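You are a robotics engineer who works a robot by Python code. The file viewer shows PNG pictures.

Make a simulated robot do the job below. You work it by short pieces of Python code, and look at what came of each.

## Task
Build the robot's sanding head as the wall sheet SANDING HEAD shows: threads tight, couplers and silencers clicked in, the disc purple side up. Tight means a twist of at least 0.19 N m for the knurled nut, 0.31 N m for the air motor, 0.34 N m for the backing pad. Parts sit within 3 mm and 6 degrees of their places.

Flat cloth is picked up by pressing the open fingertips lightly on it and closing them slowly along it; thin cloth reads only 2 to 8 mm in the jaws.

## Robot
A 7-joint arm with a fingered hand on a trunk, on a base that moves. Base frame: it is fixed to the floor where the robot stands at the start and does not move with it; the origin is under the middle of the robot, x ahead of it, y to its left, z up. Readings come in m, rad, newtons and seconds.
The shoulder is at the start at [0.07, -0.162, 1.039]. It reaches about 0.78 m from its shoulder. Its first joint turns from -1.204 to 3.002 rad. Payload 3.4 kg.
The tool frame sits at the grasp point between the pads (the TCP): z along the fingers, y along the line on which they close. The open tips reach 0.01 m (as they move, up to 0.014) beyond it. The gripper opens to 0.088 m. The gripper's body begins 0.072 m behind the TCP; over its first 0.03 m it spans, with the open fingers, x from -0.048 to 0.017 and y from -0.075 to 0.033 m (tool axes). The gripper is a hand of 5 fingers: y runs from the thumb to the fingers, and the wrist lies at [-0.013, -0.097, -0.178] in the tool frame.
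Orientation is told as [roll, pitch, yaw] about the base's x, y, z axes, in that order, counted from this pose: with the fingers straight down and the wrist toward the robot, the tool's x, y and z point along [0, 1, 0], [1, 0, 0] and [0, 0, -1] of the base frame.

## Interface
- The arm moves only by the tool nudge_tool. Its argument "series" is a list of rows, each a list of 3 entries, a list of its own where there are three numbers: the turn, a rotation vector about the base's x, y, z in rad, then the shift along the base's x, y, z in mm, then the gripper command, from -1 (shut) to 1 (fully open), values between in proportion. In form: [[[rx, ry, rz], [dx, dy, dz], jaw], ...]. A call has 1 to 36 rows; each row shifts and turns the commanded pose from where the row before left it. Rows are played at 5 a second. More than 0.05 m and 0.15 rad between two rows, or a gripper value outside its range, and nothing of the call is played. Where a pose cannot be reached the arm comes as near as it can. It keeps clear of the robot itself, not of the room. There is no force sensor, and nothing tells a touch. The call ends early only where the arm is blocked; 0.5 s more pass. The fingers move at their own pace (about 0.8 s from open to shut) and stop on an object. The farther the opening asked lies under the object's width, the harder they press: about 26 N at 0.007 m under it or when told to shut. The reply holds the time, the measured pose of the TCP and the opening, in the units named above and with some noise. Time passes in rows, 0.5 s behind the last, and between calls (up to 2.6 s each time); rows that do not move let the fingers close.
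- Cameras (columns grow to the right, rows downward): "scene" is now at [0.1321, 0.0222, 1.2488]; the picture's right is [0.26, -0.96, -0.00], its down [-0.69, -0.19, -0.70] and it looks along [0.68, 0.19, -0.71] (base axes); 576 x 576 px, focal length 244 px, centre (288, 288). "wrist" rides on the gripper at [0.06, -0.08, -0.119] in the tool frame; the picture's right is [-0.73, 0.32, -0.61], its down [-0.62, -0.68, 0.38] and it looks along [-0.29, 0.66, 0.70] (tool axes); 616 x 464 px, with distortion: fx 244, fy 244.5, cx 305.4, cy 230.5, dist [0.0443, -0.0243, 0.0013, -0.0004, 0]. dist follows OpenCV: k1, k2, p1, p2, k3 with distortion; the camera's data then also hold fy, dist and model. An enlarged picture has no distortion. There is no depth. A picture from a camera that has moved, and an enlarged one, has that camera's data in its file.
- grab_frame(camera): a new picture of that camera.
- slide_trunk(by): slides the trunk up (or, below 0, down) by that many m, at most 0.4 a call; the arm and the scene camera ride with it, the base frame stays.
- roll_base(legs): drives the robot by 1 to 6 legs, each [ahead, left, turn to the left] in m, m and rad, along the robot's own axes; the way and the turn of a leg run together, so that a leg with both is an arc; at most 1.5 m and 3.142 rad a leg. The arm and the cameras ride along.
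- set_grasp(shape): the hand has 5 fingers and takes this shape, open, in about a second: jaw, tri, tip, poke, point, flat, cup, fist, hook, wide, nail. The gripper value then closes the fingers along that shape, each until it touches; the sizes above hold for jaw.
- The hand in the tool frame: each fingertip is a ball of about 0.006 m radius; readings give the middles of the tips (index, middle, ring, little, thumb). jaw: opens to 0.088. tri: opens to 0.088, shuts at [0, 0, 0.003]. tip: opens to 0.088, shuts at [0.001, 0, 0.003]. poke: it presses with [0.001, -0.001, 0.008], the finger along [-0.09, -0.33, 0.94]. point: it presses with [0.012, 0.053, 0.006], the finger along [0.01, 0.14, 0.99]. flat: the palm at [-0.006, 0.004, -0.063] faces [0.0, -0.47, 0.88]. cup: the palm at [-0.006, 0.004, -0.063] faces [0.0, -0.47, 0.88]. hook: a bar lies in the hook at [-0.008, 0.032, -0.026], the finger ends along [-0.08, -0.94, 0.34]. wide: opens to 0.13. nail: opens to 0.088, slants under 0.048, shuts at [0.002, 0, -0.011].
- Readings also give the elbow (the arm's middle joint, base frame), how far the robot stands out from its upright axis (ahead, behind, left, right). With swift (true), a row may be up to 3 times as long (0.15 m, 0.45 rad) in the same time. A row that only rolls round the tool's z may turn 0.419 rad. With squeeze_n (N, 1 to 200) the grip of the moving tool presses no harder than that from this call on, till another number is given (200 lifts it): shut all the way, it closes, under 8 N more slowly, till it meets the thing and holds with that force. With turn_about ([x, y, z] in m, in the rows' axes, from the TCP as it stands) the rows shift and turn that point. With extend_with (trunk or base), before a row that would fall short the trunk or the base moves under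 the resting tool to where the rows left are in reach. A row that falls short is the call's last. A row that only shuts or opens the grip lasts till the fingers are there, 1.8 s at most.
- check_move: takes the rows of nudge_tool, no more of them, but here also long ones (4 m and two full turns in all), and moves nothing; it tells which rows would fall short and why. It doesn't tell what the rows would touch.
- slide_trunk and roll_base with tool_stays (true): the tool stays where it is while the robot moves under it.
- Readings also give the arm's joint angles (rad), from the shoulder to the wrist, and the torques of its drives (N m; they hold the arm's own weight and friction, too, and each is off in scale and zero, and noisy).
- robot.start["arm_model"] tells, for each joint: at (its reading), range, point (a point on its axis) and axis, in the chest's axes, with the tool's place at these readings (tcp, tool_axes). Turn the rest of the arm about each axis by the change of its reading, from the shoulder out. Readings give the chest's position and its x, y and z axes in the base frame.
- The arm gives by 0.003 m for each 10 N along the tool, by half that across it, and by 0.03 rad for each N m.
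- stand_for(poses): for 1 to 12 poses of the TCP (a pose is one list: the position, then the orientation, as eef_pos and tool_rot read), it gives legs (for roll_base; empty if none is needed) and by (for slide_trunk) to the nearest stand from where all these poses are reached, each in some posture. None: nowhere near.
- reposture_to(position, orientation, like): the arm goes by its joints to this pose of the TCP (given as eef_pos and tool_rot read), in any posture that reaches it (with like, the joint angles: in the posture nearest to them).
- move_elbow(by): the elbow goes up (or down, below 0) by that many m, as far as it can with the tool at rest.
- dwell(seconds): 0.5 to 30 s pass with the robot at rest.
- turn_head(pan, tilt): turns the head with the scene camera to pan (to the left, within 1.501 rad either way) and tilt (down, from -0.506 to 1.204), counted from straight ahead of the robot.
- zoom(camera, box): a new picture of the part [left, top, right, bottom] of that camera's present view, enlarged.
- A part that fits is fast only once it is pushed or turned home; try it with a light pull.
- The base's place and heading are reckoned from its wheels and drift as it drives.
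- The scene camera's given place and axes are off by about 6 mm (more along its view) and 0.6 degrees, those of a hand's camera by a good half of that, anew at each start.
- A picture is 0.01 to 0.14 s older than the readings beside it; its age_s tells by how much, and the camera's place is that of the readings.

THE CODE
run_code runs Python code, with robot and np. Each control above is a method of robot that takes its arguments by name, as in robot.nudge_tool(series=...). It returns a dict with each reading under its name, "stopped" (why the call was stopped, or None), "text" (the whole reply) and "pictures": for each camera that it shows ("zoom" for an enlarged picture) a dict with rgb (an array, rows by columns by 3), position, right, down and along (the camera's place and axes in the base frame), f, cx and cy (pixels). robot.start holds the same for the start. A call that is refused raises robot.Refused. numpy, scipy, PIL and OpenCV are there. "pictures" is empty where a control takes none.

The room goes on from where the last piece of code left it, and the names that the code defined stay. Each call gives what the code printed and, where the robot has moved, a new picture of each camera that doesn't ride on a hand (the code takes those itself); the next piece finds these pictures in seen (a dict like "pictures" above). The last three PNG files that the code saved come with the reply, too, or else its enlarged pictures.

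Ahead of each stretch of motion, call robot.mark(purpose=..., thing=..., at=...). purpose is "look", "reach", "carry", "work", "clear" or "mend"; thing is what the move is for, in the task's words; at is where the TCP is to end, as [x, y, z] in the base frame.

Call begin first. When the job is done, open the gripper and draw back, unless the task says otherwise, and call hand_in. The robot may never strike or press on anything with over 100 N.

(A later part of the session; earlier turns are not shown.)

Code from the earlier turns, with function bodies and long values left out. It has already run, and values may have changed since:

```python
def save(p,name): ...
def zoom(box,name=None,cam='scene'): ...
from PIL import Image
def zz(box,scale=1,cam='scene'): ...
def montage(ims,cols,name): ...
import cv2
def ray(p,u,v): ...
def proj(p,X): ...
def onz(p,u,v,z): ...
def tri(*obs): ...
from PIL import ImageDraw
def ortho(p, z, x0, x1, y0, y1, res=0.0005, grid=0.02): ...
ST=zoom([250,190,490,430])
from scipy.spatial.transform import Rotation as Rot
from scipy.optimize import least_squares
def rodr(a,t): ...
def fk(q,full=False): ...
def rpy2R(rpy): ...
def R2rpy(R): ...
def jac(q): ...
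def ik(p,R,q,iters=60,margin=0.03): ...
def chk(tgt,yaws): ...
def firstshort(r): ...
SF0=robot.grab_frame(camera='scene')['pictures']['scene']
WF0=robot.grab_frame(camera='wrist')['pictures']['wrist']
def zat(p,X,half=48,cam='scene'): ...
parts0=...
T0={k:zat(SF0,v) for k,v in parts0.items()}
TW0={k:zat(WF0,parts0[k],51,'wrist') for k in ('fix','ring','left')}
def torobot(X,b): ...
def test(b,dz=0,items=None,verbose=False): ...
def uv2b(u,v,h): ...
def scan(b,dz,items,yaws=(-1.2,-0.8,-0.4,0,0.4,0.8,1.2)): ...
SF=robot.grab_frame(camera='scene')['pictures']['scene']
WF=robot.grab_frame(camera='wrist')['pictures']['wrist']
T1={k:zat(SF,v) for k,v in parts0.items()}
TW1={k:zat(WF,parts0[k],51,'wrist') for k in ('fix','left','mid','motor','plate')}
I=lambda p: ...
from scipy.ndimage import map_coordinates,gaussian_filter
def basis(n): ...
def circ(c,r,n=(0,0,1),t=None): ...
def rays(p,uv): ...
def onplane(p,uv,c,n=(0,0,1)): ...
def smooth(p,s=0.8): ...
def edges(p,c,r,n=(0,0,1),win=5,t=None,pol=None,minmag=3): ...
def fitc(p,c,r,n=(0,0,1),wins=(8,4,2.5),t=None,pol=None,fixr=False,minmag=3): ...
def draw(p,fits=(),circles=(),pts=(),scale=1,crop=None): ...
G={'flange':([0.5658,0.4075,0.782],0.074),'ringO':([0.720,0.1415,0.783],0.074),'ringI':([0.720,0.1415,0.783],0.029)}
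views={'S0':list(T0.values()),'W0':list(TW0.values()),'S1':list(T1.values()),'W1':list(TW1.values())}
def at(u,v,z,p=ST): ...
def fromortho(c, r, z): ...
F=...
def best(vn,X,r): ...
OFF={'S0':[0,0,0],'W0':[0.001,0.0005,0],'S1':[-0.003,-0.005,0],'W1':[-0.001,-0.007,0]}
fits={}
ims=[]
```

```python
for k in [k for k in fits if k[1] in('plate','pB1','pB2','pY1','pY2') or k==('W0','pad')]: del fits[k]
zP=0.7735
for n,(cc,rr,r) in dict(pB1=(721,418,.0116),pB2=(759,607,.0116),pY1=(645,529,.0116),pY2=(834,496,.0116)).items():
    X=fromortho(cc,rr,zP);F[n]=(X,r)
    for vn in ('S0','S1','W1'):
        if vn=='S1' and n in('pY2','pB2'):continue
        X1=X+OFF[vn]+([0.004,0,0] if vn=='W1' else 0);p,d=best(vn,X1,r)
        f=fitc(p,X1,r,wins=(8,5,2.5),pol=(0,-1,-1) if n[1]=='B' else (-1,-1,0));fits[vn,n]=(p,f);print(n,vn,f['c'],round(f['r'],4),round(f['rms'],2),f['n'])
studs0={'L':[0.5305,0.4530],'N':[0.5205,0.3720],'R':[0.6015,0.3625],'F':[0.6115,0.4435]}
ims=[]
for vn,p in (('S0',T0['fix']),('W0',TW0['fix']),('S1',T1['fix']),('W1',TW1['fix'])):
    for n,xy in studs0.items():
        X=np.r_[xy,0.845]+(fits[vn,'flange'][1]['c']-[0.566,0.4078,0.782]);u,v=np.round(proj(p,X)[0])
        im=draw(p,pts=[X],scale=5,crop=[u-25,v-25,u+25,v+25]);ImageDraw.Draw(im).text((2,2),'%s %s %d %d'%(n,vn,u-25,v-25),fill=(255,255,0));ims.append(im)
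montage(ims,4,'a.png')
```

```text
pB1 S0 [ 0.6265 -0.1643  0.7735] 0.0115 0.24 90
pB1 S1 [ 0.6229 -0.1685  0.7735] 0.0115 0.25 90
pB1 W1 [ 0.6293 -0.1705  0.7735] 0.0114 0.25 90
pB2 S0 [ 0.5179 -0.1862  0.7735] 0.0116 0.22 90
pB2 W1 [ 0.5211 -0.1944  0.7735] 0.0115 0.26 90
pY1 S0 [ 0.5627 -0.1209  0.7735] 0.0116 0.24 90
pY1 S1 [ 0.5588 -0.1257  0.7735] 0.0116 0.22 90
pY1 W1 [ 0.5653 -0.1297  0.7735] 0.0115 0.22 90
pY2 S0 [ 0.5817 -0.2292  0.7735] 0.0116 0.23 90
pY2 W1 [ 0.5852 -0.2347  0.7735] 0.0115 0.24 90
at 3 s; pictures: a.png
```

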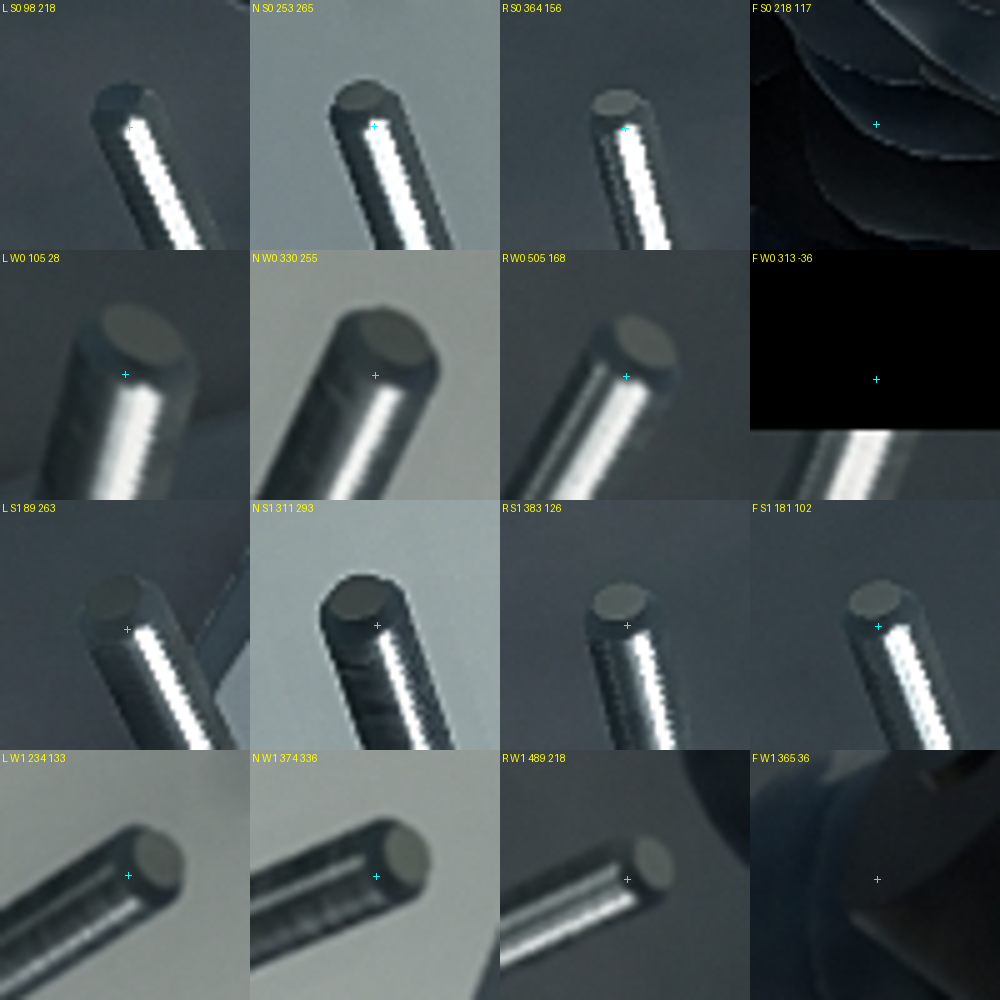

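```python
tipobs=[]
PF={'S0':T0['fix'],'W0':TW0['fix'],'S1':T1['fix'],'W1':TW1['fix']}
for vn,n,o,c in [('S0','L',(98,218),(120,99)),('S0','N',(253,265),(110,96)),('S0','R',(364,156),(116,103)),('W0','L',(105,28),(141,85)),('W0','N',(330,255),(143,87)),('W0','R',(505,168),(145,92)),
 ('S1','L',(89,263),(112,97)),('S1','N',(311,293),(104,97)),('S1','R',(383,126),(120,101)),('S1','F',(181,102),(124,99)),('W1','L',(234,133),(158,108)),('W1','N',(374,336),(156,107)),('W1','R',(489,218),(153,115))]:
    tipobs.append((vn,n,PF[vn],np.array(o)+(np.array(c)+.5)/5-.5))
def camR(p):
    R=np.stack([p['right'],p['down'],p['along']],1);U,_,Vt=np.linalg.svd(R);return U@Vt
def applycal(p,m,w=None,stand=None):
    R=camR(p);o=p['position']+R@m[3:6];R=R@Rot.from_rotvec(m[:3]).as_matrix()
    if w is not None:
        o=o+w[3:6];R=Rot.from_rotvec(w[:3]).as_matrix()@R
    if stand is not None:
        Z=rodr([0,0,1],stand[2]);o=Z@o+[stand[0],stand[1],0];R=Z@R
    q={k:v for k,v in p.items()};q.update(position=o,right=R[:,0],down=R[:,1],along=R[:,2]);return q
SIDX={'F':0,'L':1,'N':2,'R':3}
def studpos(n,c,Rb,ph,z): a=ph+SIDX[n]*np.pi/2;return np.array([c[0]+Rb*np.cos(a),c[1]+Rb*np.sin(a),z])
def circres(p,E,c,r,n=(0,0,1)):
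    a,b,nn=basis(n);X=onplane(p,E,c,nn)-c;t=np.arctan2(X@b,X@a);uv=proj(p,circ(c,r,nn,t));tg=proj(p,circ(c,r,nn,t+1e-3))-uv
    nr=np.stack([tg[:,1],-tg[:,0]],1);nr/=np.linalg.norm(nr,axis=1)[:,None];return ((E-uv)*nr).sum(1)
def BA(fits,tipobs,init=None,verbose=True):
    vns=sorted({k[0] for k in fits}|{t[0] for t in tipobs});fn=sorted({k[1] for k in fits})
    P={'mS':np.zeros(6),'mW':np.zeros(6),'st0':np.zeros(3),'stud':np.array([0.058,0.668,0.847])}
    for v in vns:P['v'+v]=np.zeros(6)
    for n in fn:
        f=[fits[k][1] for k in fits if k[1]==n][-1];P[n]=np.r_[f['c'],f['r']]
    if init:P.update({k:v.copy() for k,v in init.items() if k in P})
    keys=list(P);sl={};i=0
    for k in keys:sl[k]=slice(i,i+len(P[k]));i+=len(P[k])
    x0=np.concatenate([P[k] for k in keys])
    def cam(x,vn,p):return applycal(p,x[sl['m'+vn[0]]],x[sl['v'+vn]],x[sl['st0']] if vn in('S0','W0') else None)
    blocks=[]
    for (vn,n),(p,f) in fits.items():
        E=f['E'][::3]
        blocks.append((lambda x,vn=vn,n=n,p=p,E=E:circres(cam(x,vn,p),E,x[sl[n]][:3],x[sl[n]][3])/1.0,['m'+vn[0],'v'+vn,'st0',n],(vn,n)))
    for vn,n,p,uv in tipobs:
        blocks.append((lambda x,vn=vn,n=n,p=p,uv=uv:(proj(cam(x,vn,p),studpos(n,x[sl['flange']],*x[sl['stud']]))[0]-uv)/0.5,['m'+vn[0],'v'+vn,'st0','flange','stud'],(vn,n)))
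    blocks.append((lambda x:x[sl['mS']]/[.007,.007,.007,.004,.004,.006],['mS'],'p'))
    blocks.append((lambda x:x[sl['mW']]/[.004,.004,.004,.002,.002,.003],['mW'],'p'))
    blocks.append((lambda x:x[sl['st0']]/[.005,.005,.01],['st0'],'p'))
    for v in vns:
        sg=[.0005]*3+[.0003]*3 if v[0]=='S' else [.0012]*3+[.0004]*3
        blocks.append((lambda x,v=v,sg=sg:x[sl['v'+v]]/sg,['v'+v],'p'))
    for grp in (('sp1','sp2','sp3','sp4'),('pB1','pB2','pY1','pY2')):
        g=[k for k in grp if k in sl]
        blocks.append((lambda x,g=g:np.diff([x[sl[k]][2] for k in g])/0.0001,g,'p'))
    x=x0.copy()
    for it in range(6):
        Js=[];rs=[]
        for fun,ks,_ in blocks:
            r=fun(x);J=np.zeros((len(r),len(x)))
            for k in ks:
                for j in range(sl[k].start,sl[k].stop):
                    y=x.copy();y[j]+=1e-6;J[:,j]=(fun(y)-r)/1e-6
            w=np.ones(len(r)) if _=='p' or it<2 else 1/np.sqrt(1+(r/2)**2)
            Js.append(J*w[:,None]);rs.append(r*w)
        J=np.vstack(Js);r=np.concatenate(rs);dx=np.linalg.lstsq(J,-r,rcond=None)[0];x+=dx
        if np.abs(dx).max()<2e-6:break
    C=np.sqrt(np.diag(np.linalg.inv(J.T@J)))
    if verbose:
        for k in keys:print(k.ljust(7),x[sl[k]],'+-',C[sl[k]])
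        print([(t,round(float(np.sqrt(np.mean(f(x)**2))),1)) for f,_,t in blocks if t!='p' and np.sqrt(np.mean(f(x)**2))>0.9])
    return {k:x[sl[k]] for k in keys}
CAL=BA(fits,tipobs)
```

```text
mS      [-0.0007 -0.0048 -0.005   0.0026 -0.0027  0.0032] +- [0.0009 0.0024 0.0025 0.0017 0.0017 0.0022]
mW      [-0.0008  0.0025  0.0006  0.0004  0.0006  0.001 ] +- [0.0022 0.0016 0.0024 0.0018 0.0018 0.0022]
st0     [-0.0013 -0.0015 -0.0016] +- [0.0011 0.0018 0.0008]
stud    [0.0564 0.6639 0.8538] +- [0.0005 0.0035 0.0037]
vS0     [ 0.0003 -0.     -0.0001  0.0001  0.      0.    ] +- [0.0004 0.0004 0.0005 0.0003 0.0003 0.0003]
vS1     [-0.0002  0.0001  0.0002 -0.0001 -0.     -0.    ] +- [0.0004 0.0004 0.0005 0.0003 0.0003 0.0003]
vW0     [-0.0005  0.0005  0.0004 -0.0001 -0.0001  0.0001] +- [0.0009 0.0009 0.001  0.0004 0.0004 0.0003]
vW1     [ 0.0005 -0.0005 -0.0006  0.0001  0.0001 -0.0001] +- [0.0009 0.0009 0.0009 0.0004 0.0004 0.0003]
flange  [0.5602 0.4007 0.7888 0.0714] +- [0.0035 0.0019 0.0041 0.0006]
green   [ 0.653  -0.0105  0.7712  0.0379] +- [0.0043 0.0035 0.0042 0.0003]
pB1     [ 0.622  -0.1614  0.7812  0.0113] +- [0.0043 0.0046 0.0042 0.0001]
pB2     [ 0.5153 -0.1838  0.7814  0.0114] +- [0.0036 0.0046 0.0042 0.0001]
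pY1     [ 0.5588 -0.1197  0.7814  0.0114] +- [0.0038 0.0042 0.0042 0.0001]
pY2     [ 0.5786 -0.2253  0.7811  0.0114] +- [0.004  0.005  0.0042 0.0001]
pad     [ 0.7722 -0.0346  0.7855  0.038 ] +- [0.0053 0.0039 0.0042 0.0003]
purple  [0.5941 0.1076 0.7663 0.0378] +- [0.0038 0.0027 0.0043 0.0003]
ringO   [0.7098 0.1389 0.7912 0.0716] +- [0.0047 0.0027 0.0041 0.0006]
sp1     [0.6009 0.1761 0.786  0.0094] +- [0.0038 0.0023 0.0041 0.0001]
sp2     [0.5554 0.176  0.786  0.0094] +- [0.0035 0.0022 0.0041 0.0001]
sp3     [0.5042 0.0652 0.786  0.0094] +- [0.0032 0.0028 0.0041 0.0001]
sp4     [ 0.6154 -0.2865  0.7861  0.0095] +- [0.0044 0.0055 0.0041 0.0001]
washer  [ 0.4957 -0.0534  0.7709  0.0149] +- [0.0033 0.0036 0.0042 0.0001]
[(('W1', 'pY1'), 1.1), (('W1', 'pY2'), 1.1)]
at 3 s; pictures: none, as the robot has not moved
```

```python
def cal(p,vn=None):
    isW=p['rgb'].shape[1]==616
    return applycal(p,CAL['mW' if isW else 'mS'],CAL.get('v'+vn) if vn else None,CAL['st0'] if vn in('S0','W0') else None)
pr=cal(T1['ring'],'S1');c=CAL['ringO'][:3]
hs=[];fs=[]
for uv in [(196,243),(359,226),(410,342),(234,362)]:
    f=fitc(pr,onz(pr,*uv,c[2]),0.004,wins=(3,2));fs.append(f);d=f['c']-c;print(f['r'],np.hypot(*d[:2]),np.degrees(np.arctan2(d[1],d[0])))
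def silh(p,c,r,zs,t):
    # best z of the lower rim on the camera-facing side
    im=smooth(p);out=[]
    for z in zs:
        g=0
        a=proj(p,circ([c[0],c[1],z+0.0004],r,t=t));b=proj(p,circ([c[0],c[1],z-0.0004],r,t=t))
        A=np.stack([map_coordinates(im[...,k],[a[:,1],a[:,0]],order=1) for k in range(3)],1);B=np.stack([map_coordinates(im[...,k],[b[:,1],b[:,0]],order=1) for k in range(3)],1)
        out.append(np.median(np.linalg.norm(A-B,axis=1)))
    out=np.array(out);pk=[i for i in range(1,len(zs)-1) if out[i]>=out[i-1] and out[i]>=out[i+1] and out[i]>0.15*out.max()]
    return [(round(float(c[2]-zs[i]),4),round(float(out[i]),1)) for i in pk]
def thick(p,c,r,hmax=0.04,span=0.7):
    a=np.arctan2(*(p['position']-c)[1::-1]);return silh(p,c,r,c[2]-np.arange(-0.002,hmax,0.0001),a+np.linspace(-span,span,25))
for n,pp in (('ringO',T1['ring']),('flange',T1['fix']),('sp1',T1['left']),('sp2',T1['left']),('sp3',T1['left']),('purple',T1['left']),('green',T1['pad']),('pad',T1['pad']),('washer',T1['mid'])):
    print(n,thick(cal(pp,'S1'),CAL[n][:3],CAL[n][3]))
print('wall sheet',tri((cal(SF0,'S0'),291,212),(cal(SF,'S1'),300,222)),tri((cal(SF0,'S0'),292,96),(cal(SF,'S1'),303,93)))
# motion helpers
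class St:pass
S=St();S.p=np.array(r['eef_pos']) if isinstance(r,dict) and 'eef_pos' in r else np.array([0.2933,0.4603,1.0807]);S.R=rpy2R([0,0,0.238]);S.j=1.0;S.last=None;S.log=[]
def Ry(y,tilt=None): return rpy2R([0,0,y]) if tilt is None else Rot.from_rotvec(tilt).as_matrix()@rpy2R([0,0,y])
def jw(w): return float(np.clip(2*w/0.088-1,-1,1))
def plan(wps,v=0.036,w=0.125,acc=0.5,blend=0.03,vend=None):
    # wps: (pos,R or yaw or None,jaw or None); corners are rounded, speed ramps up and down
    P=[S.p];Rs=[S.R];J=[S.j]
    for q in wps:
        P.append(np.array(q[0],float) if q[0] is not None else P[-1]);o=q[1] if len(q)>1 else None
        Rs.append(Rs[-1] if o is None else (Ry(o) if np.isscalar(o) else o));J.append(J[-1] if len(q)<3 or q[2] is None else q[2])
    rv=[np.zeros(3)]
    for a,b in zip(Rs[:-1],Rs[1:]):rv.append(Rot.from_matrix(b@a.T).as_rotvec())
    L=np.array([max(np.linalg.norm(P[i+1]-P[i])/v,np.linalg.norm(rv[i+1])/w,1e-3) for i in range(len(P)-1)]);cs=np.r_[0,np.cumsum(L)];T=cs[-1]
    ss=np.linspace(0,T,2001);X=np.stack([np.interp(ss,cs,np.array(P)[:,k]) for k in range(3)],1)
    if len(P)>2 and blend>0:
        h=int(min(blend/v,L.min()*0.9)/T*2000)
        if h>1:
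            Xp=np.vstack([2*X[0]-X[h:0:-1],X,2*X[-1]-X[-2:-h-2:-1]]);X=np.stack([np.convolve(Xp[:,k],np.ones(2*h+1)/(2*h+1),'valid') for k in range(3)],1)
    vv=np.minimum(1,np.minimum(np.sqrt(2*acc*ss+1e-6),np.sqrt(2*acc*0.6*(T-ss)+1e-6)));tt=np.r_[0,np.cumsum(np.diff(ss)/(0.5*(vv[1:]+vv[:-1])))]
    n=max(1,int(np.ceil(tt[-1]-0.2)));sk=np.interp(np.linspace(0,tt[-1],n+1)[1:],tt,ss);out=[]
    for s in sk:
        i=min(np.searchsorted(cs,s,side='right')-1,len(L)-1);f=np.clip((s-cs[i])/L[i],0,1)
        out.append((np.array([np.interp(s,ss,X[:,k]) for k in range(3)]),Rot.from_rotvec(rv[i+1]*f).as_matrix()@Rs[i],J[i]+(J[i+1]-J[i])*f))
    return out
def torows(poses,p=None,R=None):
    p=S.p if p is None else p;R=S.R if R is None else R;rows=[]
    for pp,RR,j in poses:
        rows.append([[float(x) for x in Rot.from_matrix(RR@R.T).as_rotvec()],[float(x) for x in (pp-p)*1000],float(np.clip(j,-1,1))]);p,R=pp,RR
    return rows
def show(r):
    e=np.array(r['eef_pos']);Rm=rpy2R(r['tool_rot'])
    print('t',r['clock'],'pos',e,'rot',r['tool_rot'],'w',r['width'],'| err mm',np.round((e-S.p)*1000,1),'mrad',np.round(Rot.from_matrix(Rm@S.R.T).as_rotvec()*1000,0),'stopped',r['stopped'])
    print('   q',r['joint angles'],'tq',r['joint torques'],'chest z',r['chest position'][2])
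def check(poses):
    rows=torows(poses)
    while len(rows)>36:
        poses=poses[len(poses)%2^1::2];rows=torows(poses)
    r=robot.check_move(series=rows);t=r.get('would fall short');return None if firstshort(r) is None else t
def play(poses,quiet=False,nocheck=False,**kw):
    if not nocheck:
        t=check(poses)
        if t: raise RuntimeError('would fall short: '+str(t))
    for k in range(0,len(poses),36):
        ch=poses[k:k+36];r=robot.nudge_tool(series=torows(ch),**kw);S.p,S.R,S.j=ch[-1];S.last=r;S.log.append({k:v for k,v in r.items() if k!='pictures'})
        if r['stopped']:
            show(r);print(r['text']);S.p=np.array(r['eef_pos']);S.R=rpy2R(r['tool_rot']);raise RuntimeError('stopped')
    if not quiet:show(r)
    return r
def go(*wps,v=0.036,w=0.125,blend=0.03,**kw): return play(plan(wps,v=v,w=w,blend=blend),**kw)
def mark(purpose,thing,at): robot.mark(purpose=purpose,thing=thing,at=[round(float(x),4) for x in at])
yw=0.38;G0=c+0.0505*np.array([np.cos(yw),np.sin(yw),0])
for p_ in plan([([0.56,0.33,0.96],0.3,jw(0.07)),(G0+[0,0,0.06],yw,jw(0.062)),(G0+[0,0,-0.006],)]):print(p_[0],R2rpy(p_[1])[2].round(3),round(p_[2],2))
print(check(plan([([0.56,0.33,0.96],0.3,jw(0.07)),(G0+[0,0,0.06],yw,jw(0.062)),(G0+[0,0,-0.006],),(G0+[0,0,0.09],),([0.611,0.403,0.89],0.05),([0.611,0.403,0.80],0.05)])))
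```

```text
0.0035836971864966678 0.05592229564230644 57.11885034420757
0.0035576976105766425 0.055587084322681855 -34.01307819284622
0.003614740427311421 0.05674398012480801 -124.3129494074493
0.0036441615292461442 0.0570135025065396 146.82546858143178
ringO [(0.0, 29.4), (0.0177, 37.2), (0.018, 38.2), (0.0204, 6.4), (0.0211, 9.6), (0.022, 12.6), (0.0224, 14.2), (0.023, 14.9), (0.0238, 15.9), (0.0244, 16.4), (0.0248, 16.8), (0.0251, 17.1), (0.0256, 16.4), (0.0261, 16.8), (0.0269, 19.1), (0.0272, 19.0), (0.0301, 7.9), (0.0306, 7.3), (0.0311, 6.0), (0.0321, 6.7), (0.0333, 12.0), (0.0338, 9.4)]
flange [(-0.0015, 37.4), (0.0002, 123.8), (0.0102, 31.0)]
sp1 [(0.0, 83.1), (0.0246, 90.9), (0.0364, 35.1), (0.0373, 14.2)]
sp2 [(-0.0001, 60.1), (0.0247, 96.0)]
sp3 [(0.0, 73.8), (0.0247, 105.2)]
purple [(-0.0011, 64.6), (0.0003, 96.1), (0.0047, 75.1)]
green [(0.0, 66.8), (0.0076, 67.1), (0.01, 58.1)]
pad [(-0.0009, 33.3), (0.0001, 89.9), (0.0013, 32.1), (0.0084, 66.9), (0.0164, 13.7), (0.0168, 14.2), (0.0178, 15.6), (0.0182, 15.9), (0.0184, 16.3), (0.0196, 18.6), (0.0203, 22.1), (0.0205, 22.1), (0.0214, 24.9), (0.0225, 14.7), (0.023, 15.5)]
washer [(0.0, 42.6), (0.0099, 109.2)]
wall sheet (array([0.8442, 0.2069, 0.8551]), [0.0003808983822538598, 0.0003808983822538506]) (array([0.8597, 0.2113, 1.1516]), [0.0005806496796309772, 0.0005806496796310915])
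[0.3003 0.4569 1.0775] 0.24 0.99
[0.3214 0.4466 1.068 ] 0.245 0.96
[0.3503 0.4325 1.0549] 0.251 0.91
[0.3792 0.4183 1.0418] 0.258 0.87
[0.4082 0.4042 1.0287] 0.265 0.82
[0.4372 0.39   1.0156] 0.271 0.78
[0.4661 0.3759 1.0025] 0.278 0.73
[0.4951 0.3617 0.9894] 0.285 0.69
[0.524  0.3476 0.9763] 0.292 0.65
[0.5525 0.3326 0.9631] 0.298 0.6
[0.5783 0.3139 0.9499] 0.307 0.57
[0.6025 0.2928 0.9365] 0.317 0.55
[0.6267 0.2716 0.9231] 0.327 0.53
[0.6508 0.2504 0.9098] 0.337 0.51
[0.675  0.2292 0.8964] 0.347 0.48
[0.6991 0.2081 0.883 ] 0.357 0.46
[0.7233 0.1869 0.8696] 0.366 0.44
[0.7458 0.1671 0.8549] 0.376 0.42
[0.7562 0.1581 0.8302] 0.38 0.41
[0.7567 0.1576 0.8054] 0.38 0.41
[0.7567 0.1576 0.7902] 0.38 0.41
[0.7567 0.1576 0.7852] 0.38 0.41
None
at 3 s; pictures: scene
```

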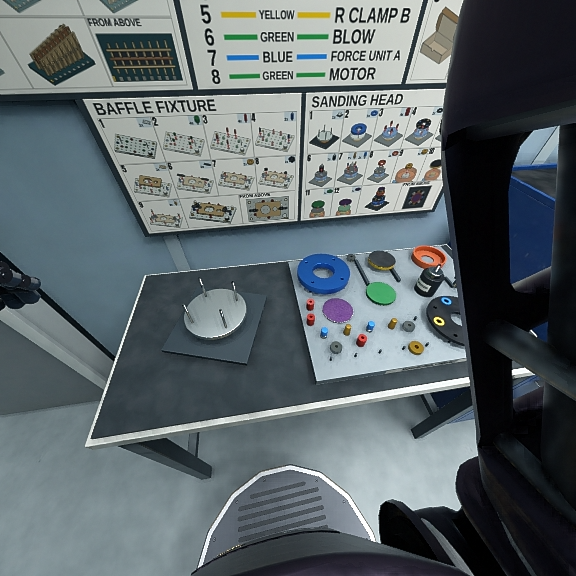

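```python
mark('reach','blue ring',G0+[0,0,-0.004])
go(([0.50,0.36,0.99],0.29,jw(0.075)))
def grab(cam): return robot.grab_frame(camera=cam)['pictures'][cam]
W=grab('wrist');save(W,'a.png')
def rel(W,r=None):
    r=r or S.last;Rm=rpy2R(r['tool_rot']);return Rm.T@(W['position']-r['eef_pos']),Rm.T@camR(W)
print(rel(W)); print(S.last['fingertips'])
TW2={k:zat(W,X,h,'wrist') for k,X,h in (('fix',[0.56,0.40,0.80],85),('ring',[0.71,0.139,0.79],51),('left',[0.55,0.12,0.78],60))}
montage([I(p) for p in TW2.values()],2,'b.png')
```

```text
t 6.5 pos [0.4994 0.3596 0.9924] rot [0.006, 0.001, 0.294] w 0.077 | err mm [-0.6 -0.4  2.4] mrad [5. 3. 4.] stopped None
   q [2.423, 0.209, -2.026, 1.969, -1.538, 1.079, -1.477] tq [7.58, 1.51, 4.44, -3.36, -0.47, 0.06, -0.03] chest z 1.0393
(array([ 0.0589, -0.0792, -0.1182]), array([[-0.7259, -0.6236, -0.2903],
       [ 0.323 , -0.6817,  0.6565],
       [-0.6073,  0.3827,  0.6962]]))
[[0.0044, 0.0398, 0.0052], [-0.0093, 0.0431, 0.0028], [-0.0225, 0.0446, 0.0001], [-0.0361, 0.044, -0.0144], [-0.0001, -0.0441, 0.0022]]
at 6 s; pictures: scene, a.png, b.png
```

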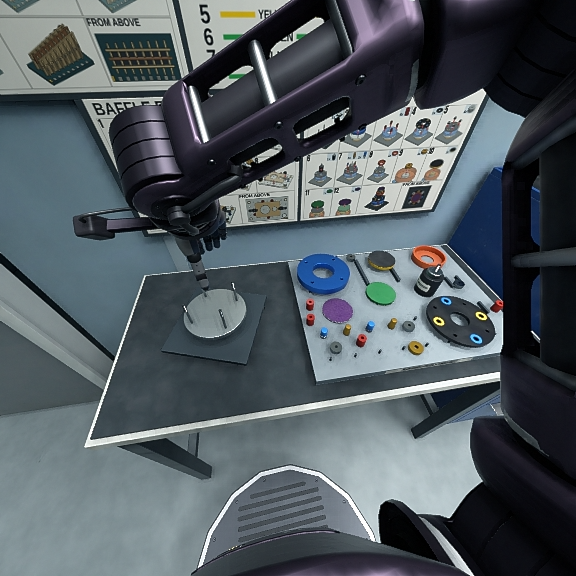

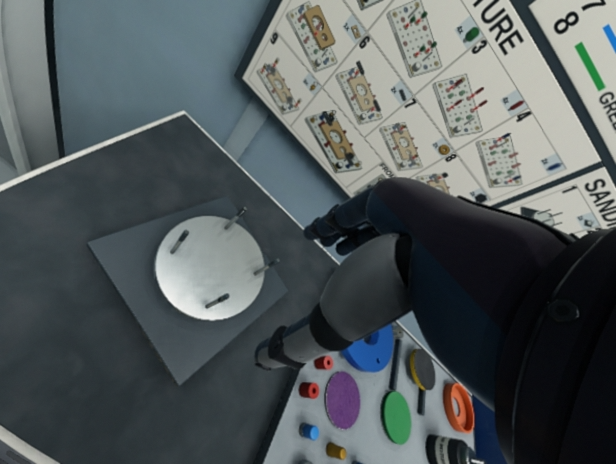

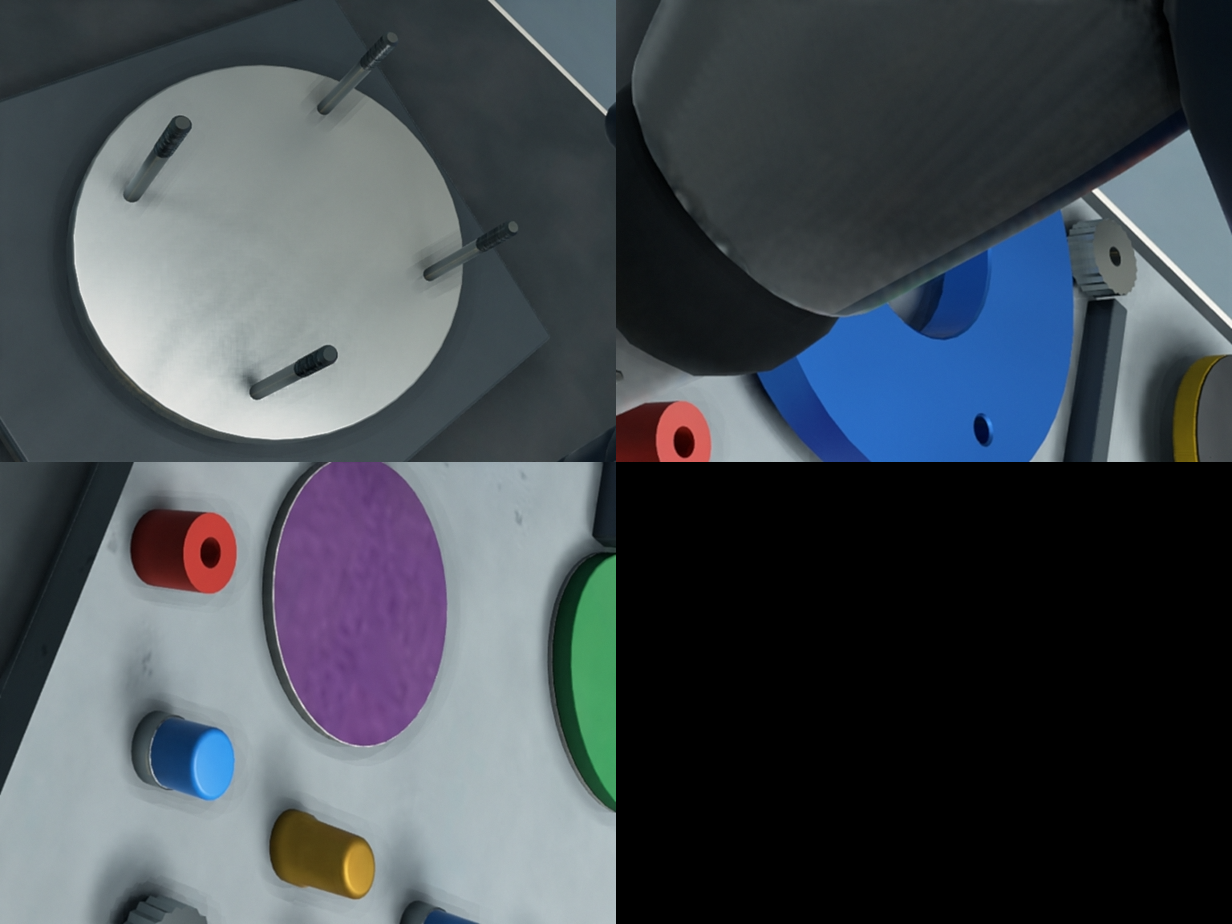

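```python
Wa=W;W=grab('wrist');print(Wa['position'],W['position'],camR(Wa)-camR(W));print(robot.grab_frame(camera='wrist')['text'])
SF=grab('scene');print(SF['position'],SF['along'],T1['fix']['position'],T1['fix']['along'])
def addview(vn,full,names,cam,tips=(),skip=(),showit=True):
    ims=[]
    for n in names:
        c,r=CAL[n][:3],CAL[n][3];pc=cal(full);uv=proj(pc,circ(c,r));H,Wd=full['rgb'].shape[:2]
        ctr=uv.mean(0)
        if not(0<ctr[0]<Wd and 0<ctr[1]<H):print(n,'out');continue
        half=max(48 if cam=='scene' else 51,np.ptp(uv[:,0])*0.56,np.ptp(uv[:,1])*(0.56 if cam=='scene' else 0.75))
        p=zat(full,onz(full,*ctr,c[2]),min(half,280),cam);pc=cal(p)
        pol={'pB':(0,-1,-1),'pY':(-1,-1,0)}.get(n[:2]);k=p['f']/np.linalg.norm(c-p['position'])
        f=fitc(pc,c,r,wins=(max(5,0.003*k),max(4,0.001*k),2.5),pol=pol)
        if f is None:print(n,'none');continue
        print(n,np.round((f['c']-c)*1000,2),round(f['r']/r,4),round(f['rms'],2),f['n'])
        if f['n']>=25:fits[vn,n]=(p,f)
        uv=proj(pc,circ(f['c'],r));h=max(np.ptp(uv,axis=0))*0.6+6;u,v=uv.mean(0)
        im=draw(pc,[f],scale=240/(2*h),crop=[u-h,v-h,u+h,v+h]);ImageDraw.Draw(im).text((2,2),n+' '+vn,fill=(255,255,0));ims.append(im)
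    for n in tips:
        X=studpos(n,CAL['flange'],*CAL['stud']);p=zat(full,X,48 if cam=='scene' else 51,cam);pc=cal(p);k=p['f']/np.linalg.norm(X-p['position'])
        X=X+(fits[vn,'flange'][1]['c']-CAL['flange'][:3] if (vn,'flange') in fits else 0)
        f=fitc(pc,X,0.002,wins=(0.0008*k,0.0005*k,2),pol=(-1,-0.5,0.3),minmag=1)
        if f is None:print(n,'none');continue
        print(n,np.round((f['c']-X)*1000,2),round(f['r'],4),round(f['rms'],2),f['n']);tipobs.append((vn,n,p,f['uv']))
        u,v=f['uv'];h=0.005*k;im=draw(pc,[f],scale=240/(2*h),crop=[u-h,v-h,u+h,v+h]);ImageDraw.Draw(im).text((2,2),n+' '+vn,fill=(255,255,0));ims.append(im)
    return ims
ims=addview('W2',W,['flange','sp1','sp2','purple','green','pad'],'wrist','LNRF')
ims+=addview('S2',SF,['flange','ringO','sp1','sp2','sp3','sp4','pB1','pB2','pY1','pY2','washer','green','pad'],'scene')
montage(ims,6,'a.png')
T2={k:zat(SF,v) for k,v in parts0.items()}
```

```text
[0.4068 0.3924 1.111 ] [0.4068 0.3924 1.111 ] [[0. 0. 0.]
 [0. 0. 0.]
 [0. 0. 0.]]
taken
[0.2136 0.2166 1.2468] [ 0.6802  0.0251 -0.7326] [0.2128 0.2173 1.2466] [ 0.6807  0.0248 -0.7321]
flange [ 1.07 -1.23  0.  ] 0.9971 0.23 87
sp1 [ 0.93 -0.96  0.  ] 1.0006 0.2 86
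sp2 [ 0.98 -0.9   0.  ] 0.9994 0.19 86
purple [ 1.05 -0.85  0.  ] 1.0012 0.43 82
green [ 0.94 -0.82  0.  ] 0.9986 0.28 88
pad [ 1.14 -0.71  0.  ] 1.0082 0.48 74
L [-0.35 -0.2   0.  ] 0.0019 0.33 90
N [-0.19 -0.01  0.  ] 0.0019 0.43 78
R [-0.29  0.1   0.  ] 0.002 0.13 90
F [-0.33  0.01  0.  ] 0.002 0.14 90
flange [0.05 0.22 0.  ] 1.0003 0.23 87
ringO [0.19 0.3  0.  ] 1.0 0.24 88
sp1 [0.1  0.26 0.  ] 1.0015 0.25 85
sp2 [0.07 0.28 0.  ] 1.0005 0.26 86
sp3 [0.1  0.22 0.  ] 1.0014 0.25 86
sp4 [0.22 0.26 0.  ] 1.0023 0.21 54
pB1 [0.21 0.32 0.  ] 0.998 0.24 90
pB2 [0.12 0.26 0.  ] 0.9966 0.2 90
pY1 [0.1  0.23 0.  ] 0.9978 0.22 90
pY2 [0.25 0.36 0.  ] 0.9941 0.2 90
washer [0.11 0.24 0.  ] 0.9997 0.17 88
green [0.13 0.25 0.  ] 0.9995 0.28 87
pad [0.2  0.26 0.  ] 1.0013 0.39 84
at 6 s; pictures: a.png
```

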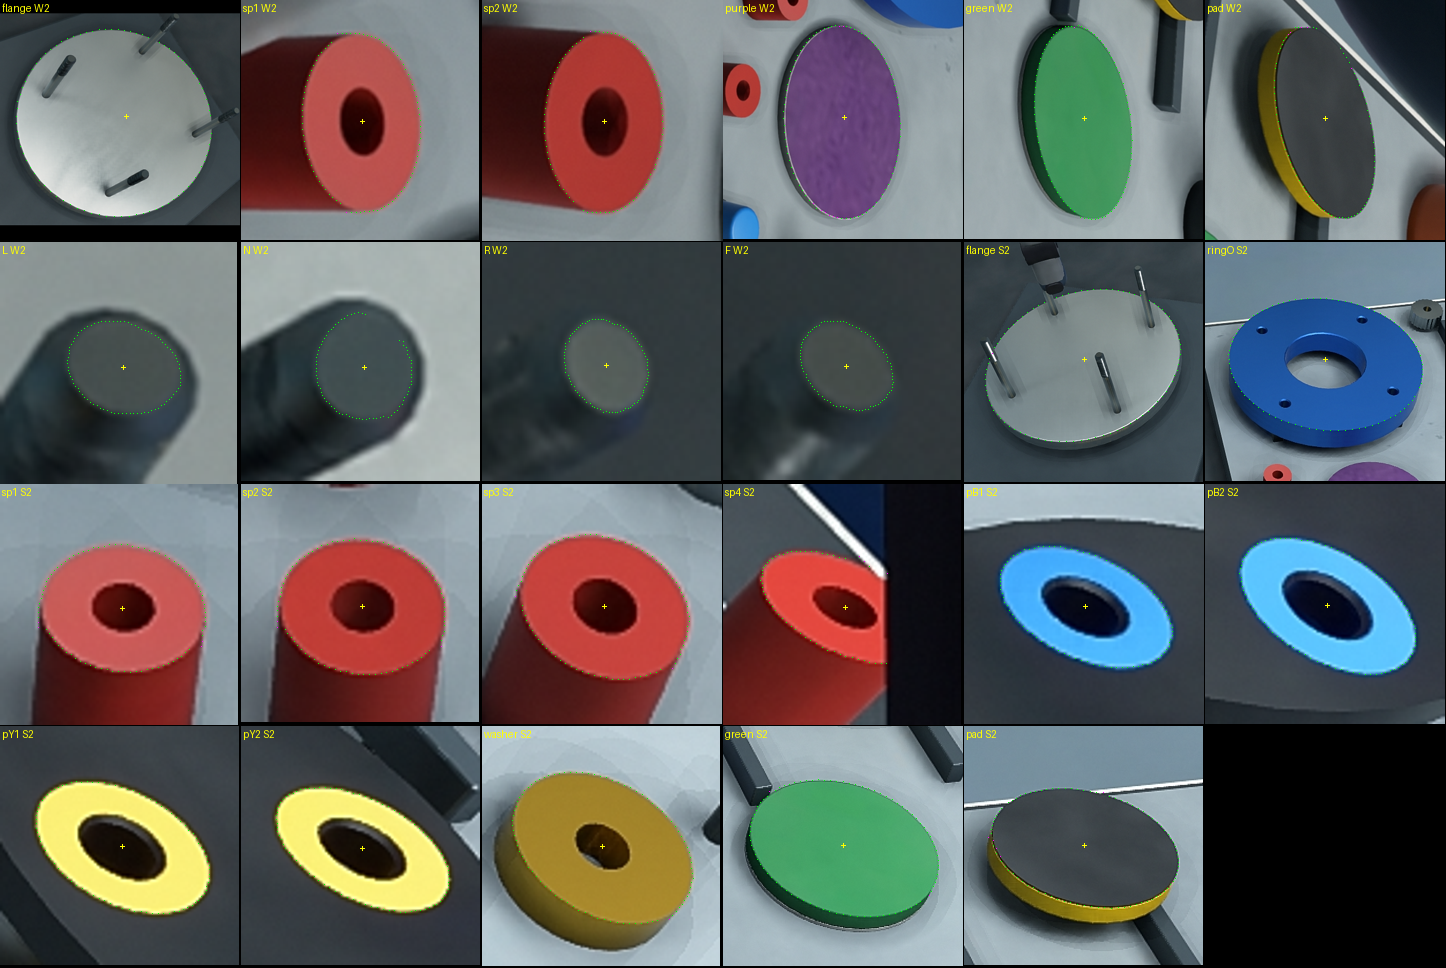

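```python
CAL=BA(fits,tipobs,CAL,verbose=False);print(CAL['ringO'],CAL['flange'],CAL['stud'],CAL['mW'],CAL['mS'])
c=CAL['ringO'][:3];G0=c+0.0505*np.array([np.cos(yw),np.sin(yw),0])
go((G0+[0,0,0.05],yw,jw(0.062)))
W=grab('wrist');save(W,'a.png');print(rel(W));print(S.last['fingertips'])
ims=addview('W3',W,['flange','ringO','sp1','purple','green','pad'],'wrist','')
montage(ims,6,'b.png')
```

```text
[0.713  0.1369 0.788  0.072 ] [0.5629 0.4004 0.7857 0.0718] [0.0568 0.6633 0.851 ] [-0.0024  0.0022  0.0015  0.0002 -0.0006  0.0019] [-0.0013 -0.0035 -0.0038  0.0034 -0.003   0.0038]
t 9.5 pos [0.7617 0.1544 0.8378] rot [0.003, -0.003, 0.379] w 0.0635 | err mm [ 1.9 -1.2 -0.2] mrad [ 4. -2. -1.] stopped None
   q [1.826, 0.665, -2.126, 1.292, -1.618, 0.675, -2.548] tq [10.28, -1.25, 5.84, -1.87, -0.26, -0.34, 0.01] chest z 1.0394
(array([ 0.06  , -0.08  , -0.1204]), array([[-0.7258, -0.6243, -0.2888],
       [ 0.3237, -0.6805,  0.6574],
       [-0.607 ,  0.3837,  0.696 ]]))
[[0.005, 0.0369, 0.0029], [-0.0086, 0.0367, 0.0027], [-0.0234, 0.0374, 0.0012], [-0.0365, 0.0383, -0.0119], [0.0005, -0.0373, 0.0027]]
flange out
ringO [0.73 1.65 0.  ] 1.0061 0.17 62
sp1 none
purple out
green out
pad out
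at 10 s; pictures: scene, a.png, b.png
```

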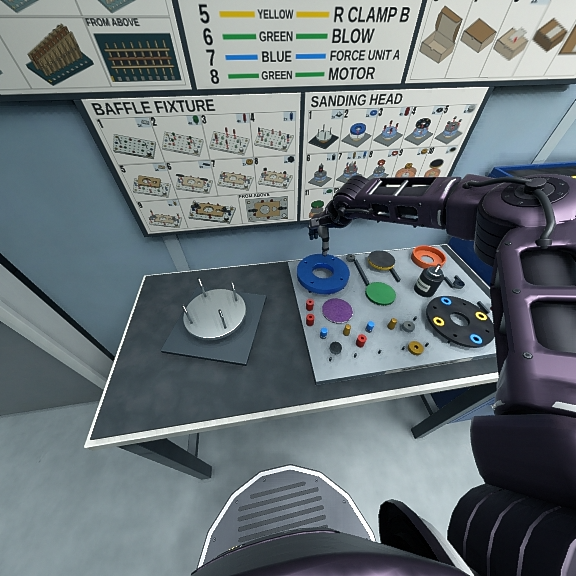

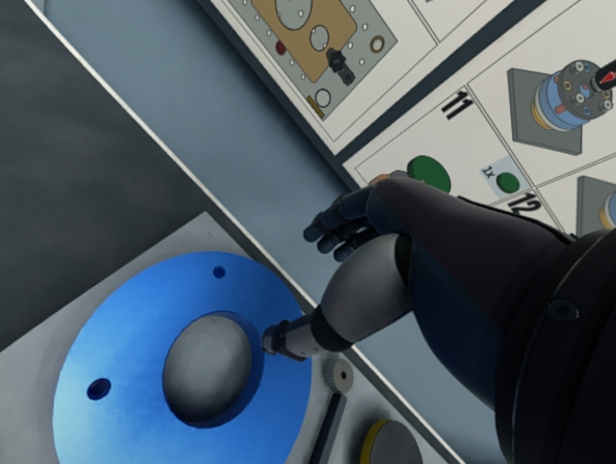

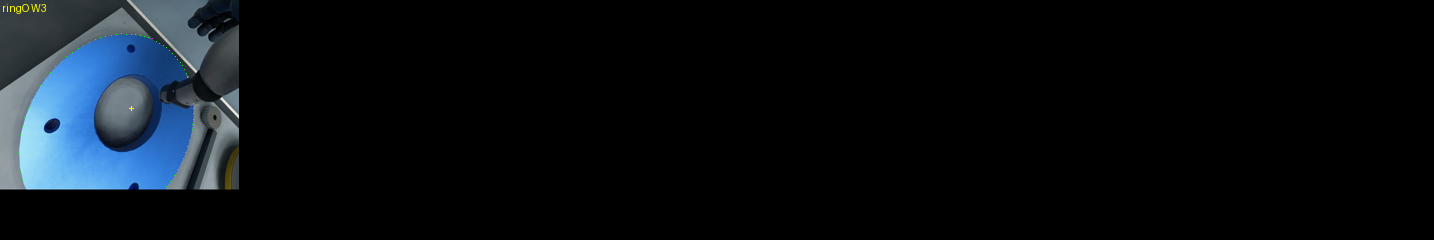

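```python
CAL=BA(fits,tipobs,CAL,verbose=False);print(CAL['ringO'],CAL['flange'],CAL['stud'],CAL['mW'],CAL['mS'])
MNT=np.array([0.0596,-0.0795,-0.1192]); MR=camR(WF0).copy(); MR=rpy2R([0.0003,0,0.0]).T@MR
# nominal mount from the readings so far
MR=Rot.from_matrix(np.array([[-0.7258,-0.6240,-0.2895],[0.3234,-0.6811,0.6569],[-0.6072,0.3832,0.6961]])).as_matrix()
def tcp(W):
    R=camR(W)@MR.T;return W['position']-R@MNT,R
print(tcp(W)[0],R2rpy(tcp(W)[1]))
c=CAL['ringO'][:3];Rg=Ry(yw);G0=c+Rg@np.array([0.003,0.051,0.006])
mark('reach','blue ring',G0)
go((G0,yw,jw(0.060)),v=0.022)
W=grab('wrist');save(W,'a.png');print(tcp(W)[0]-S.p,rel(W)[0])
```

```text
[0.7129 0.1388 0.789  0.0719] [0.5623 0.4014 0.7866 0.0717] [0.0567 0.666  0.8518] [-0.0007  0.0013 -0.0003 -0.0001 -0.0005  0.0017] [-0.0011 -0.0052 -0.0058  0.0029 -0.0034  0.0041]
[0.7612 0.1547 0.839 ] [ 0.0034 -0.0034  0.3797]
t 11.2 pos [0.7591 0.1593 0.7824] rot [0.003, -0.003, 0.379] w 0.0625 | err mm [-0.  -1.2 -0.6] mrad [ 4. -2. -1.] stopped None
   q [1.716, 0.634, -2.147, 1.264, -1.723, 0.578, -2.454] tq [10.62, -1.32, 5.62, -1.75, -0.23, -0.37, -0.05] chest z 1.0394
[-0.0008 -0.0013 -0.0006] [ 0.0597 -0.0805 -0.1191]
at 11 s; pictures: scene, a.png
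```

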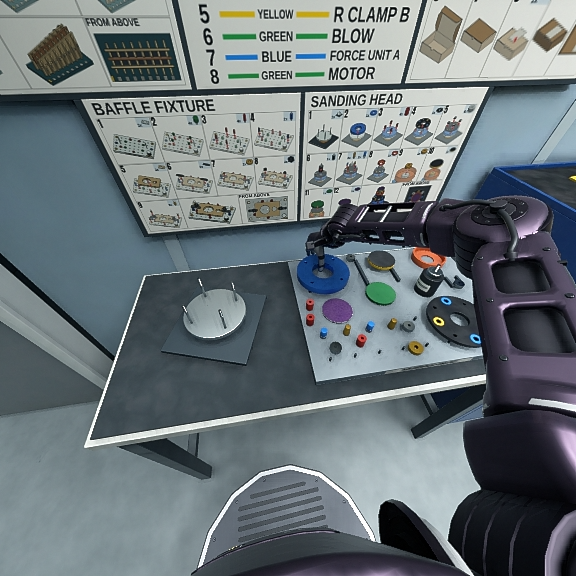

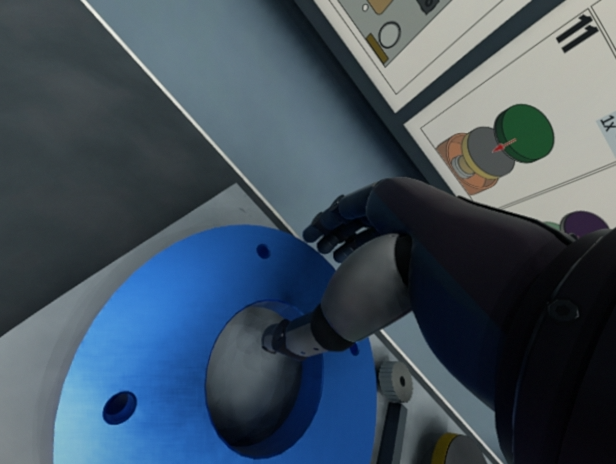

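```python
ims=addview('W4',W,['ringO'],'wrist','')
CAL=BA(fits,tipobs,CAL,verbose=True)
def grip(j,n=1,**kw): return play([(S.p,S.R,j)]*n,nocheck=True,**kw)
r=grip(jw(0.030));print(r['fingertips'])
W=grab('wrist');save(W,'a.png');print(tcp(W)[0]-S.p,rel(W)[0])
```

```text
ringO [-1.42 -0.42  0.  ] 0.9928 0.21 48
mS      [-0.0013 -0.0046 -0.005   0.0031 -0.0031  0.004 ] +- [0.0007 0.001  0.001  0.0013 0.0016 0.0021]
mW      [-0.0015  0.0015  0.0003  0.0001 -0.0004  0.0017] +- [0.0011 0.001  0.0011 0.0015 0.0012 0.0019]
st0     [-0.0016 -0.0025 -0.0015] +- [0.0004 0.0005 0.0006]
stud    [0.0567 0.665  0.8516] +- [0.0001 0.0014 0.0022]
vS0     [ 0.0004 -0.     -0.0001  0.      0.0001  0.    ] +- [0.0004 0.0004 0.0005 0.0003 0.0003 0.0002]
vS1     [-0.0002  0.      0.0003 -0.0001 -0.     -0.    ] +- [0.0004 0.0004 0.0004 0.0002 0.0002 0.0002]
vS2     [-0.0001  0.0001 -0.0002  0.     -0.      0.    ] +- [0.0004 0.0004 0.0004 0.0002 0.0002 0.0002]
vW0     [-0.0008 -0.0001  0.0004 -0.0001 -0.0002 -0.    ] +- [0.0008 0.0008 0.0009 0.0004 0.0004 0.0003]
vW1     [ 0.0005 -0.0009 -0.0006  0.0001 -0.0001 -0.0002] +- [0.0007 0.0008 0.0008 0.0003 0.0003 0.0003]
vW2     [ 0.0005  0.001   0.0001 -0.0001  0.0004  0.0003] +- [0.0007 0.0008 0.0008 0.0003 0.0003 0.0003]
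vW3     [-0.0005  0.0009 -0.0003 -0.0004 -0.0004 -0.0004] +- [0.0011 0.0011 0.0012 0.0003 0.0003 0.0003]
vW4     [ 0.0001 -0.0008  0.0003  0.0004  0.0003  0.0004] +- [0.0011 0.0011 0.0012 0.0003 0.0003 0.0003]
flange  [0.5622 0.4009 0.7864 0.0717] +- [0.0013 0.0011 0.0022 0.0001]
green   [ 0.6553 -0.0119  0.7688  0.038 ] +- [0.0015 0.0013 0.0022 0.0001]
pB1     [ 0.6242 -0.1633  0.779   0.0114] +- [0.0016 0.0014 0.0022 0.    ]
pB2     [ 0.5171 -0.1859  0.7791  0.0114] +- [0.0016 0.0014 0.0022 0.    ]
pY1     [ 0.5607 -0.1215  0.7791  0.0114] +- [0.0016 0.0014 0.0022 0.    ]
pY2     [ 0.5807 -0.2275  0.7788  0.0114] +- [0.0017 0.0014 0.0022 0.0001]
pad     [ 0.7753 -0.0361  0.7828  0.0383] +- [0.0016 0.0013 0.0022 0.0001]
purple  [0.5962 0.1067 0.7638 0.0379] +- [0.0014 0.0012 0.0022 0.0001]
ringO   [0.7124 0.1381 0.7887 0.0719] +- [0.0014 0.0012 0.0022 0.0001]
sp1     [0.6029 0.1754 0.7837 0.0095] +- [0.0014 0.0012 0.0022 0.    ]
sp2     [0.5573 0.1754 0.7837 0.0095] +- [0.0014 0.0012 0.0022 0.    ]
sp3     [0.5059 0.0641 0.7838 0.0094] +- [0.0014 0.0012 0.0022 0.    ]
sp4     [ 0.6175 -0.289   0.7838  0.0095] +- [0.0017 0.0015 0.0022 0.0001]
washer  [ 0.4974 -0.0549  0.7686  0.0149] +- [0.0015 0.0013 0.0022 0.    ]
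[(('W1', 'pY1'), 1.0), (('W1', 'pY2'), 1.0), (('S1', 'N'), 1.0)]
t 12.6 pos [0.7594 0.1593 0.7825] rot [0.003, -0.003, 0.38] w 0.0304 | err mm [ 0.3 -1.2 -0.5] mrad [ 4. -2.  0.] stopped None
   q [1.716, 0.634, -2.147, 1.262, -1.721, 0.579, -2.459] tq [11.44, -1.69, 6.45, -1.5, -0.11, -0.4, 0.07] chest z 1.0394
[[0.0049, 0.0233, 0.0035], [-0.0101, 0.023, 0.0028], [-0.0233, 0.021, 0.0003], [-0.0356, 0.0192, -0.0097], [-0.0005, -0.0247, 0.0029]]
[-0.0004 -0.0013 -0.0005] [ 0.0596 -0.0804 -0.1191]
at 13 s; pictures: scene, a.png
```

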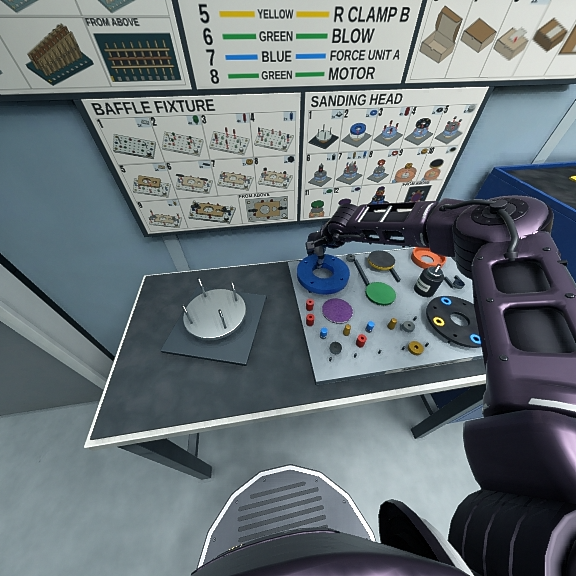

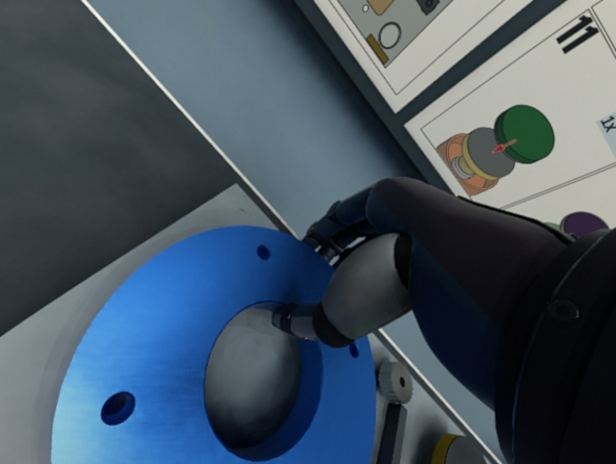

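```python
p=zoom([235,200,405,360],cam='wrist');pc=cal(p);T,R=tcp(W)
tips=np.array(r['fingertips'])@R.T+T
im=draw(pc,pts=list(tips),circles=[(CAL['ringO'][:3],0.072),(CAL['ringO'][:3],0.03)],scale=1.5);im.save('a.png')
SF=grab('scene');p=zat(SF,T,40);draw(cal(p),pts=list(tips),scale=1.5).save('b.png');print(tips)
```

```text
[[0.7785 0.1725 0.7791]
 [0.7839 0.1585 0.7798]
 [0.7869 0.1455 0.7822]
 [0.7898 0.1333 0.7922]
 [0.736  0.1495 0.7795]]
at 13 s; pictures: a.png, b.png
```

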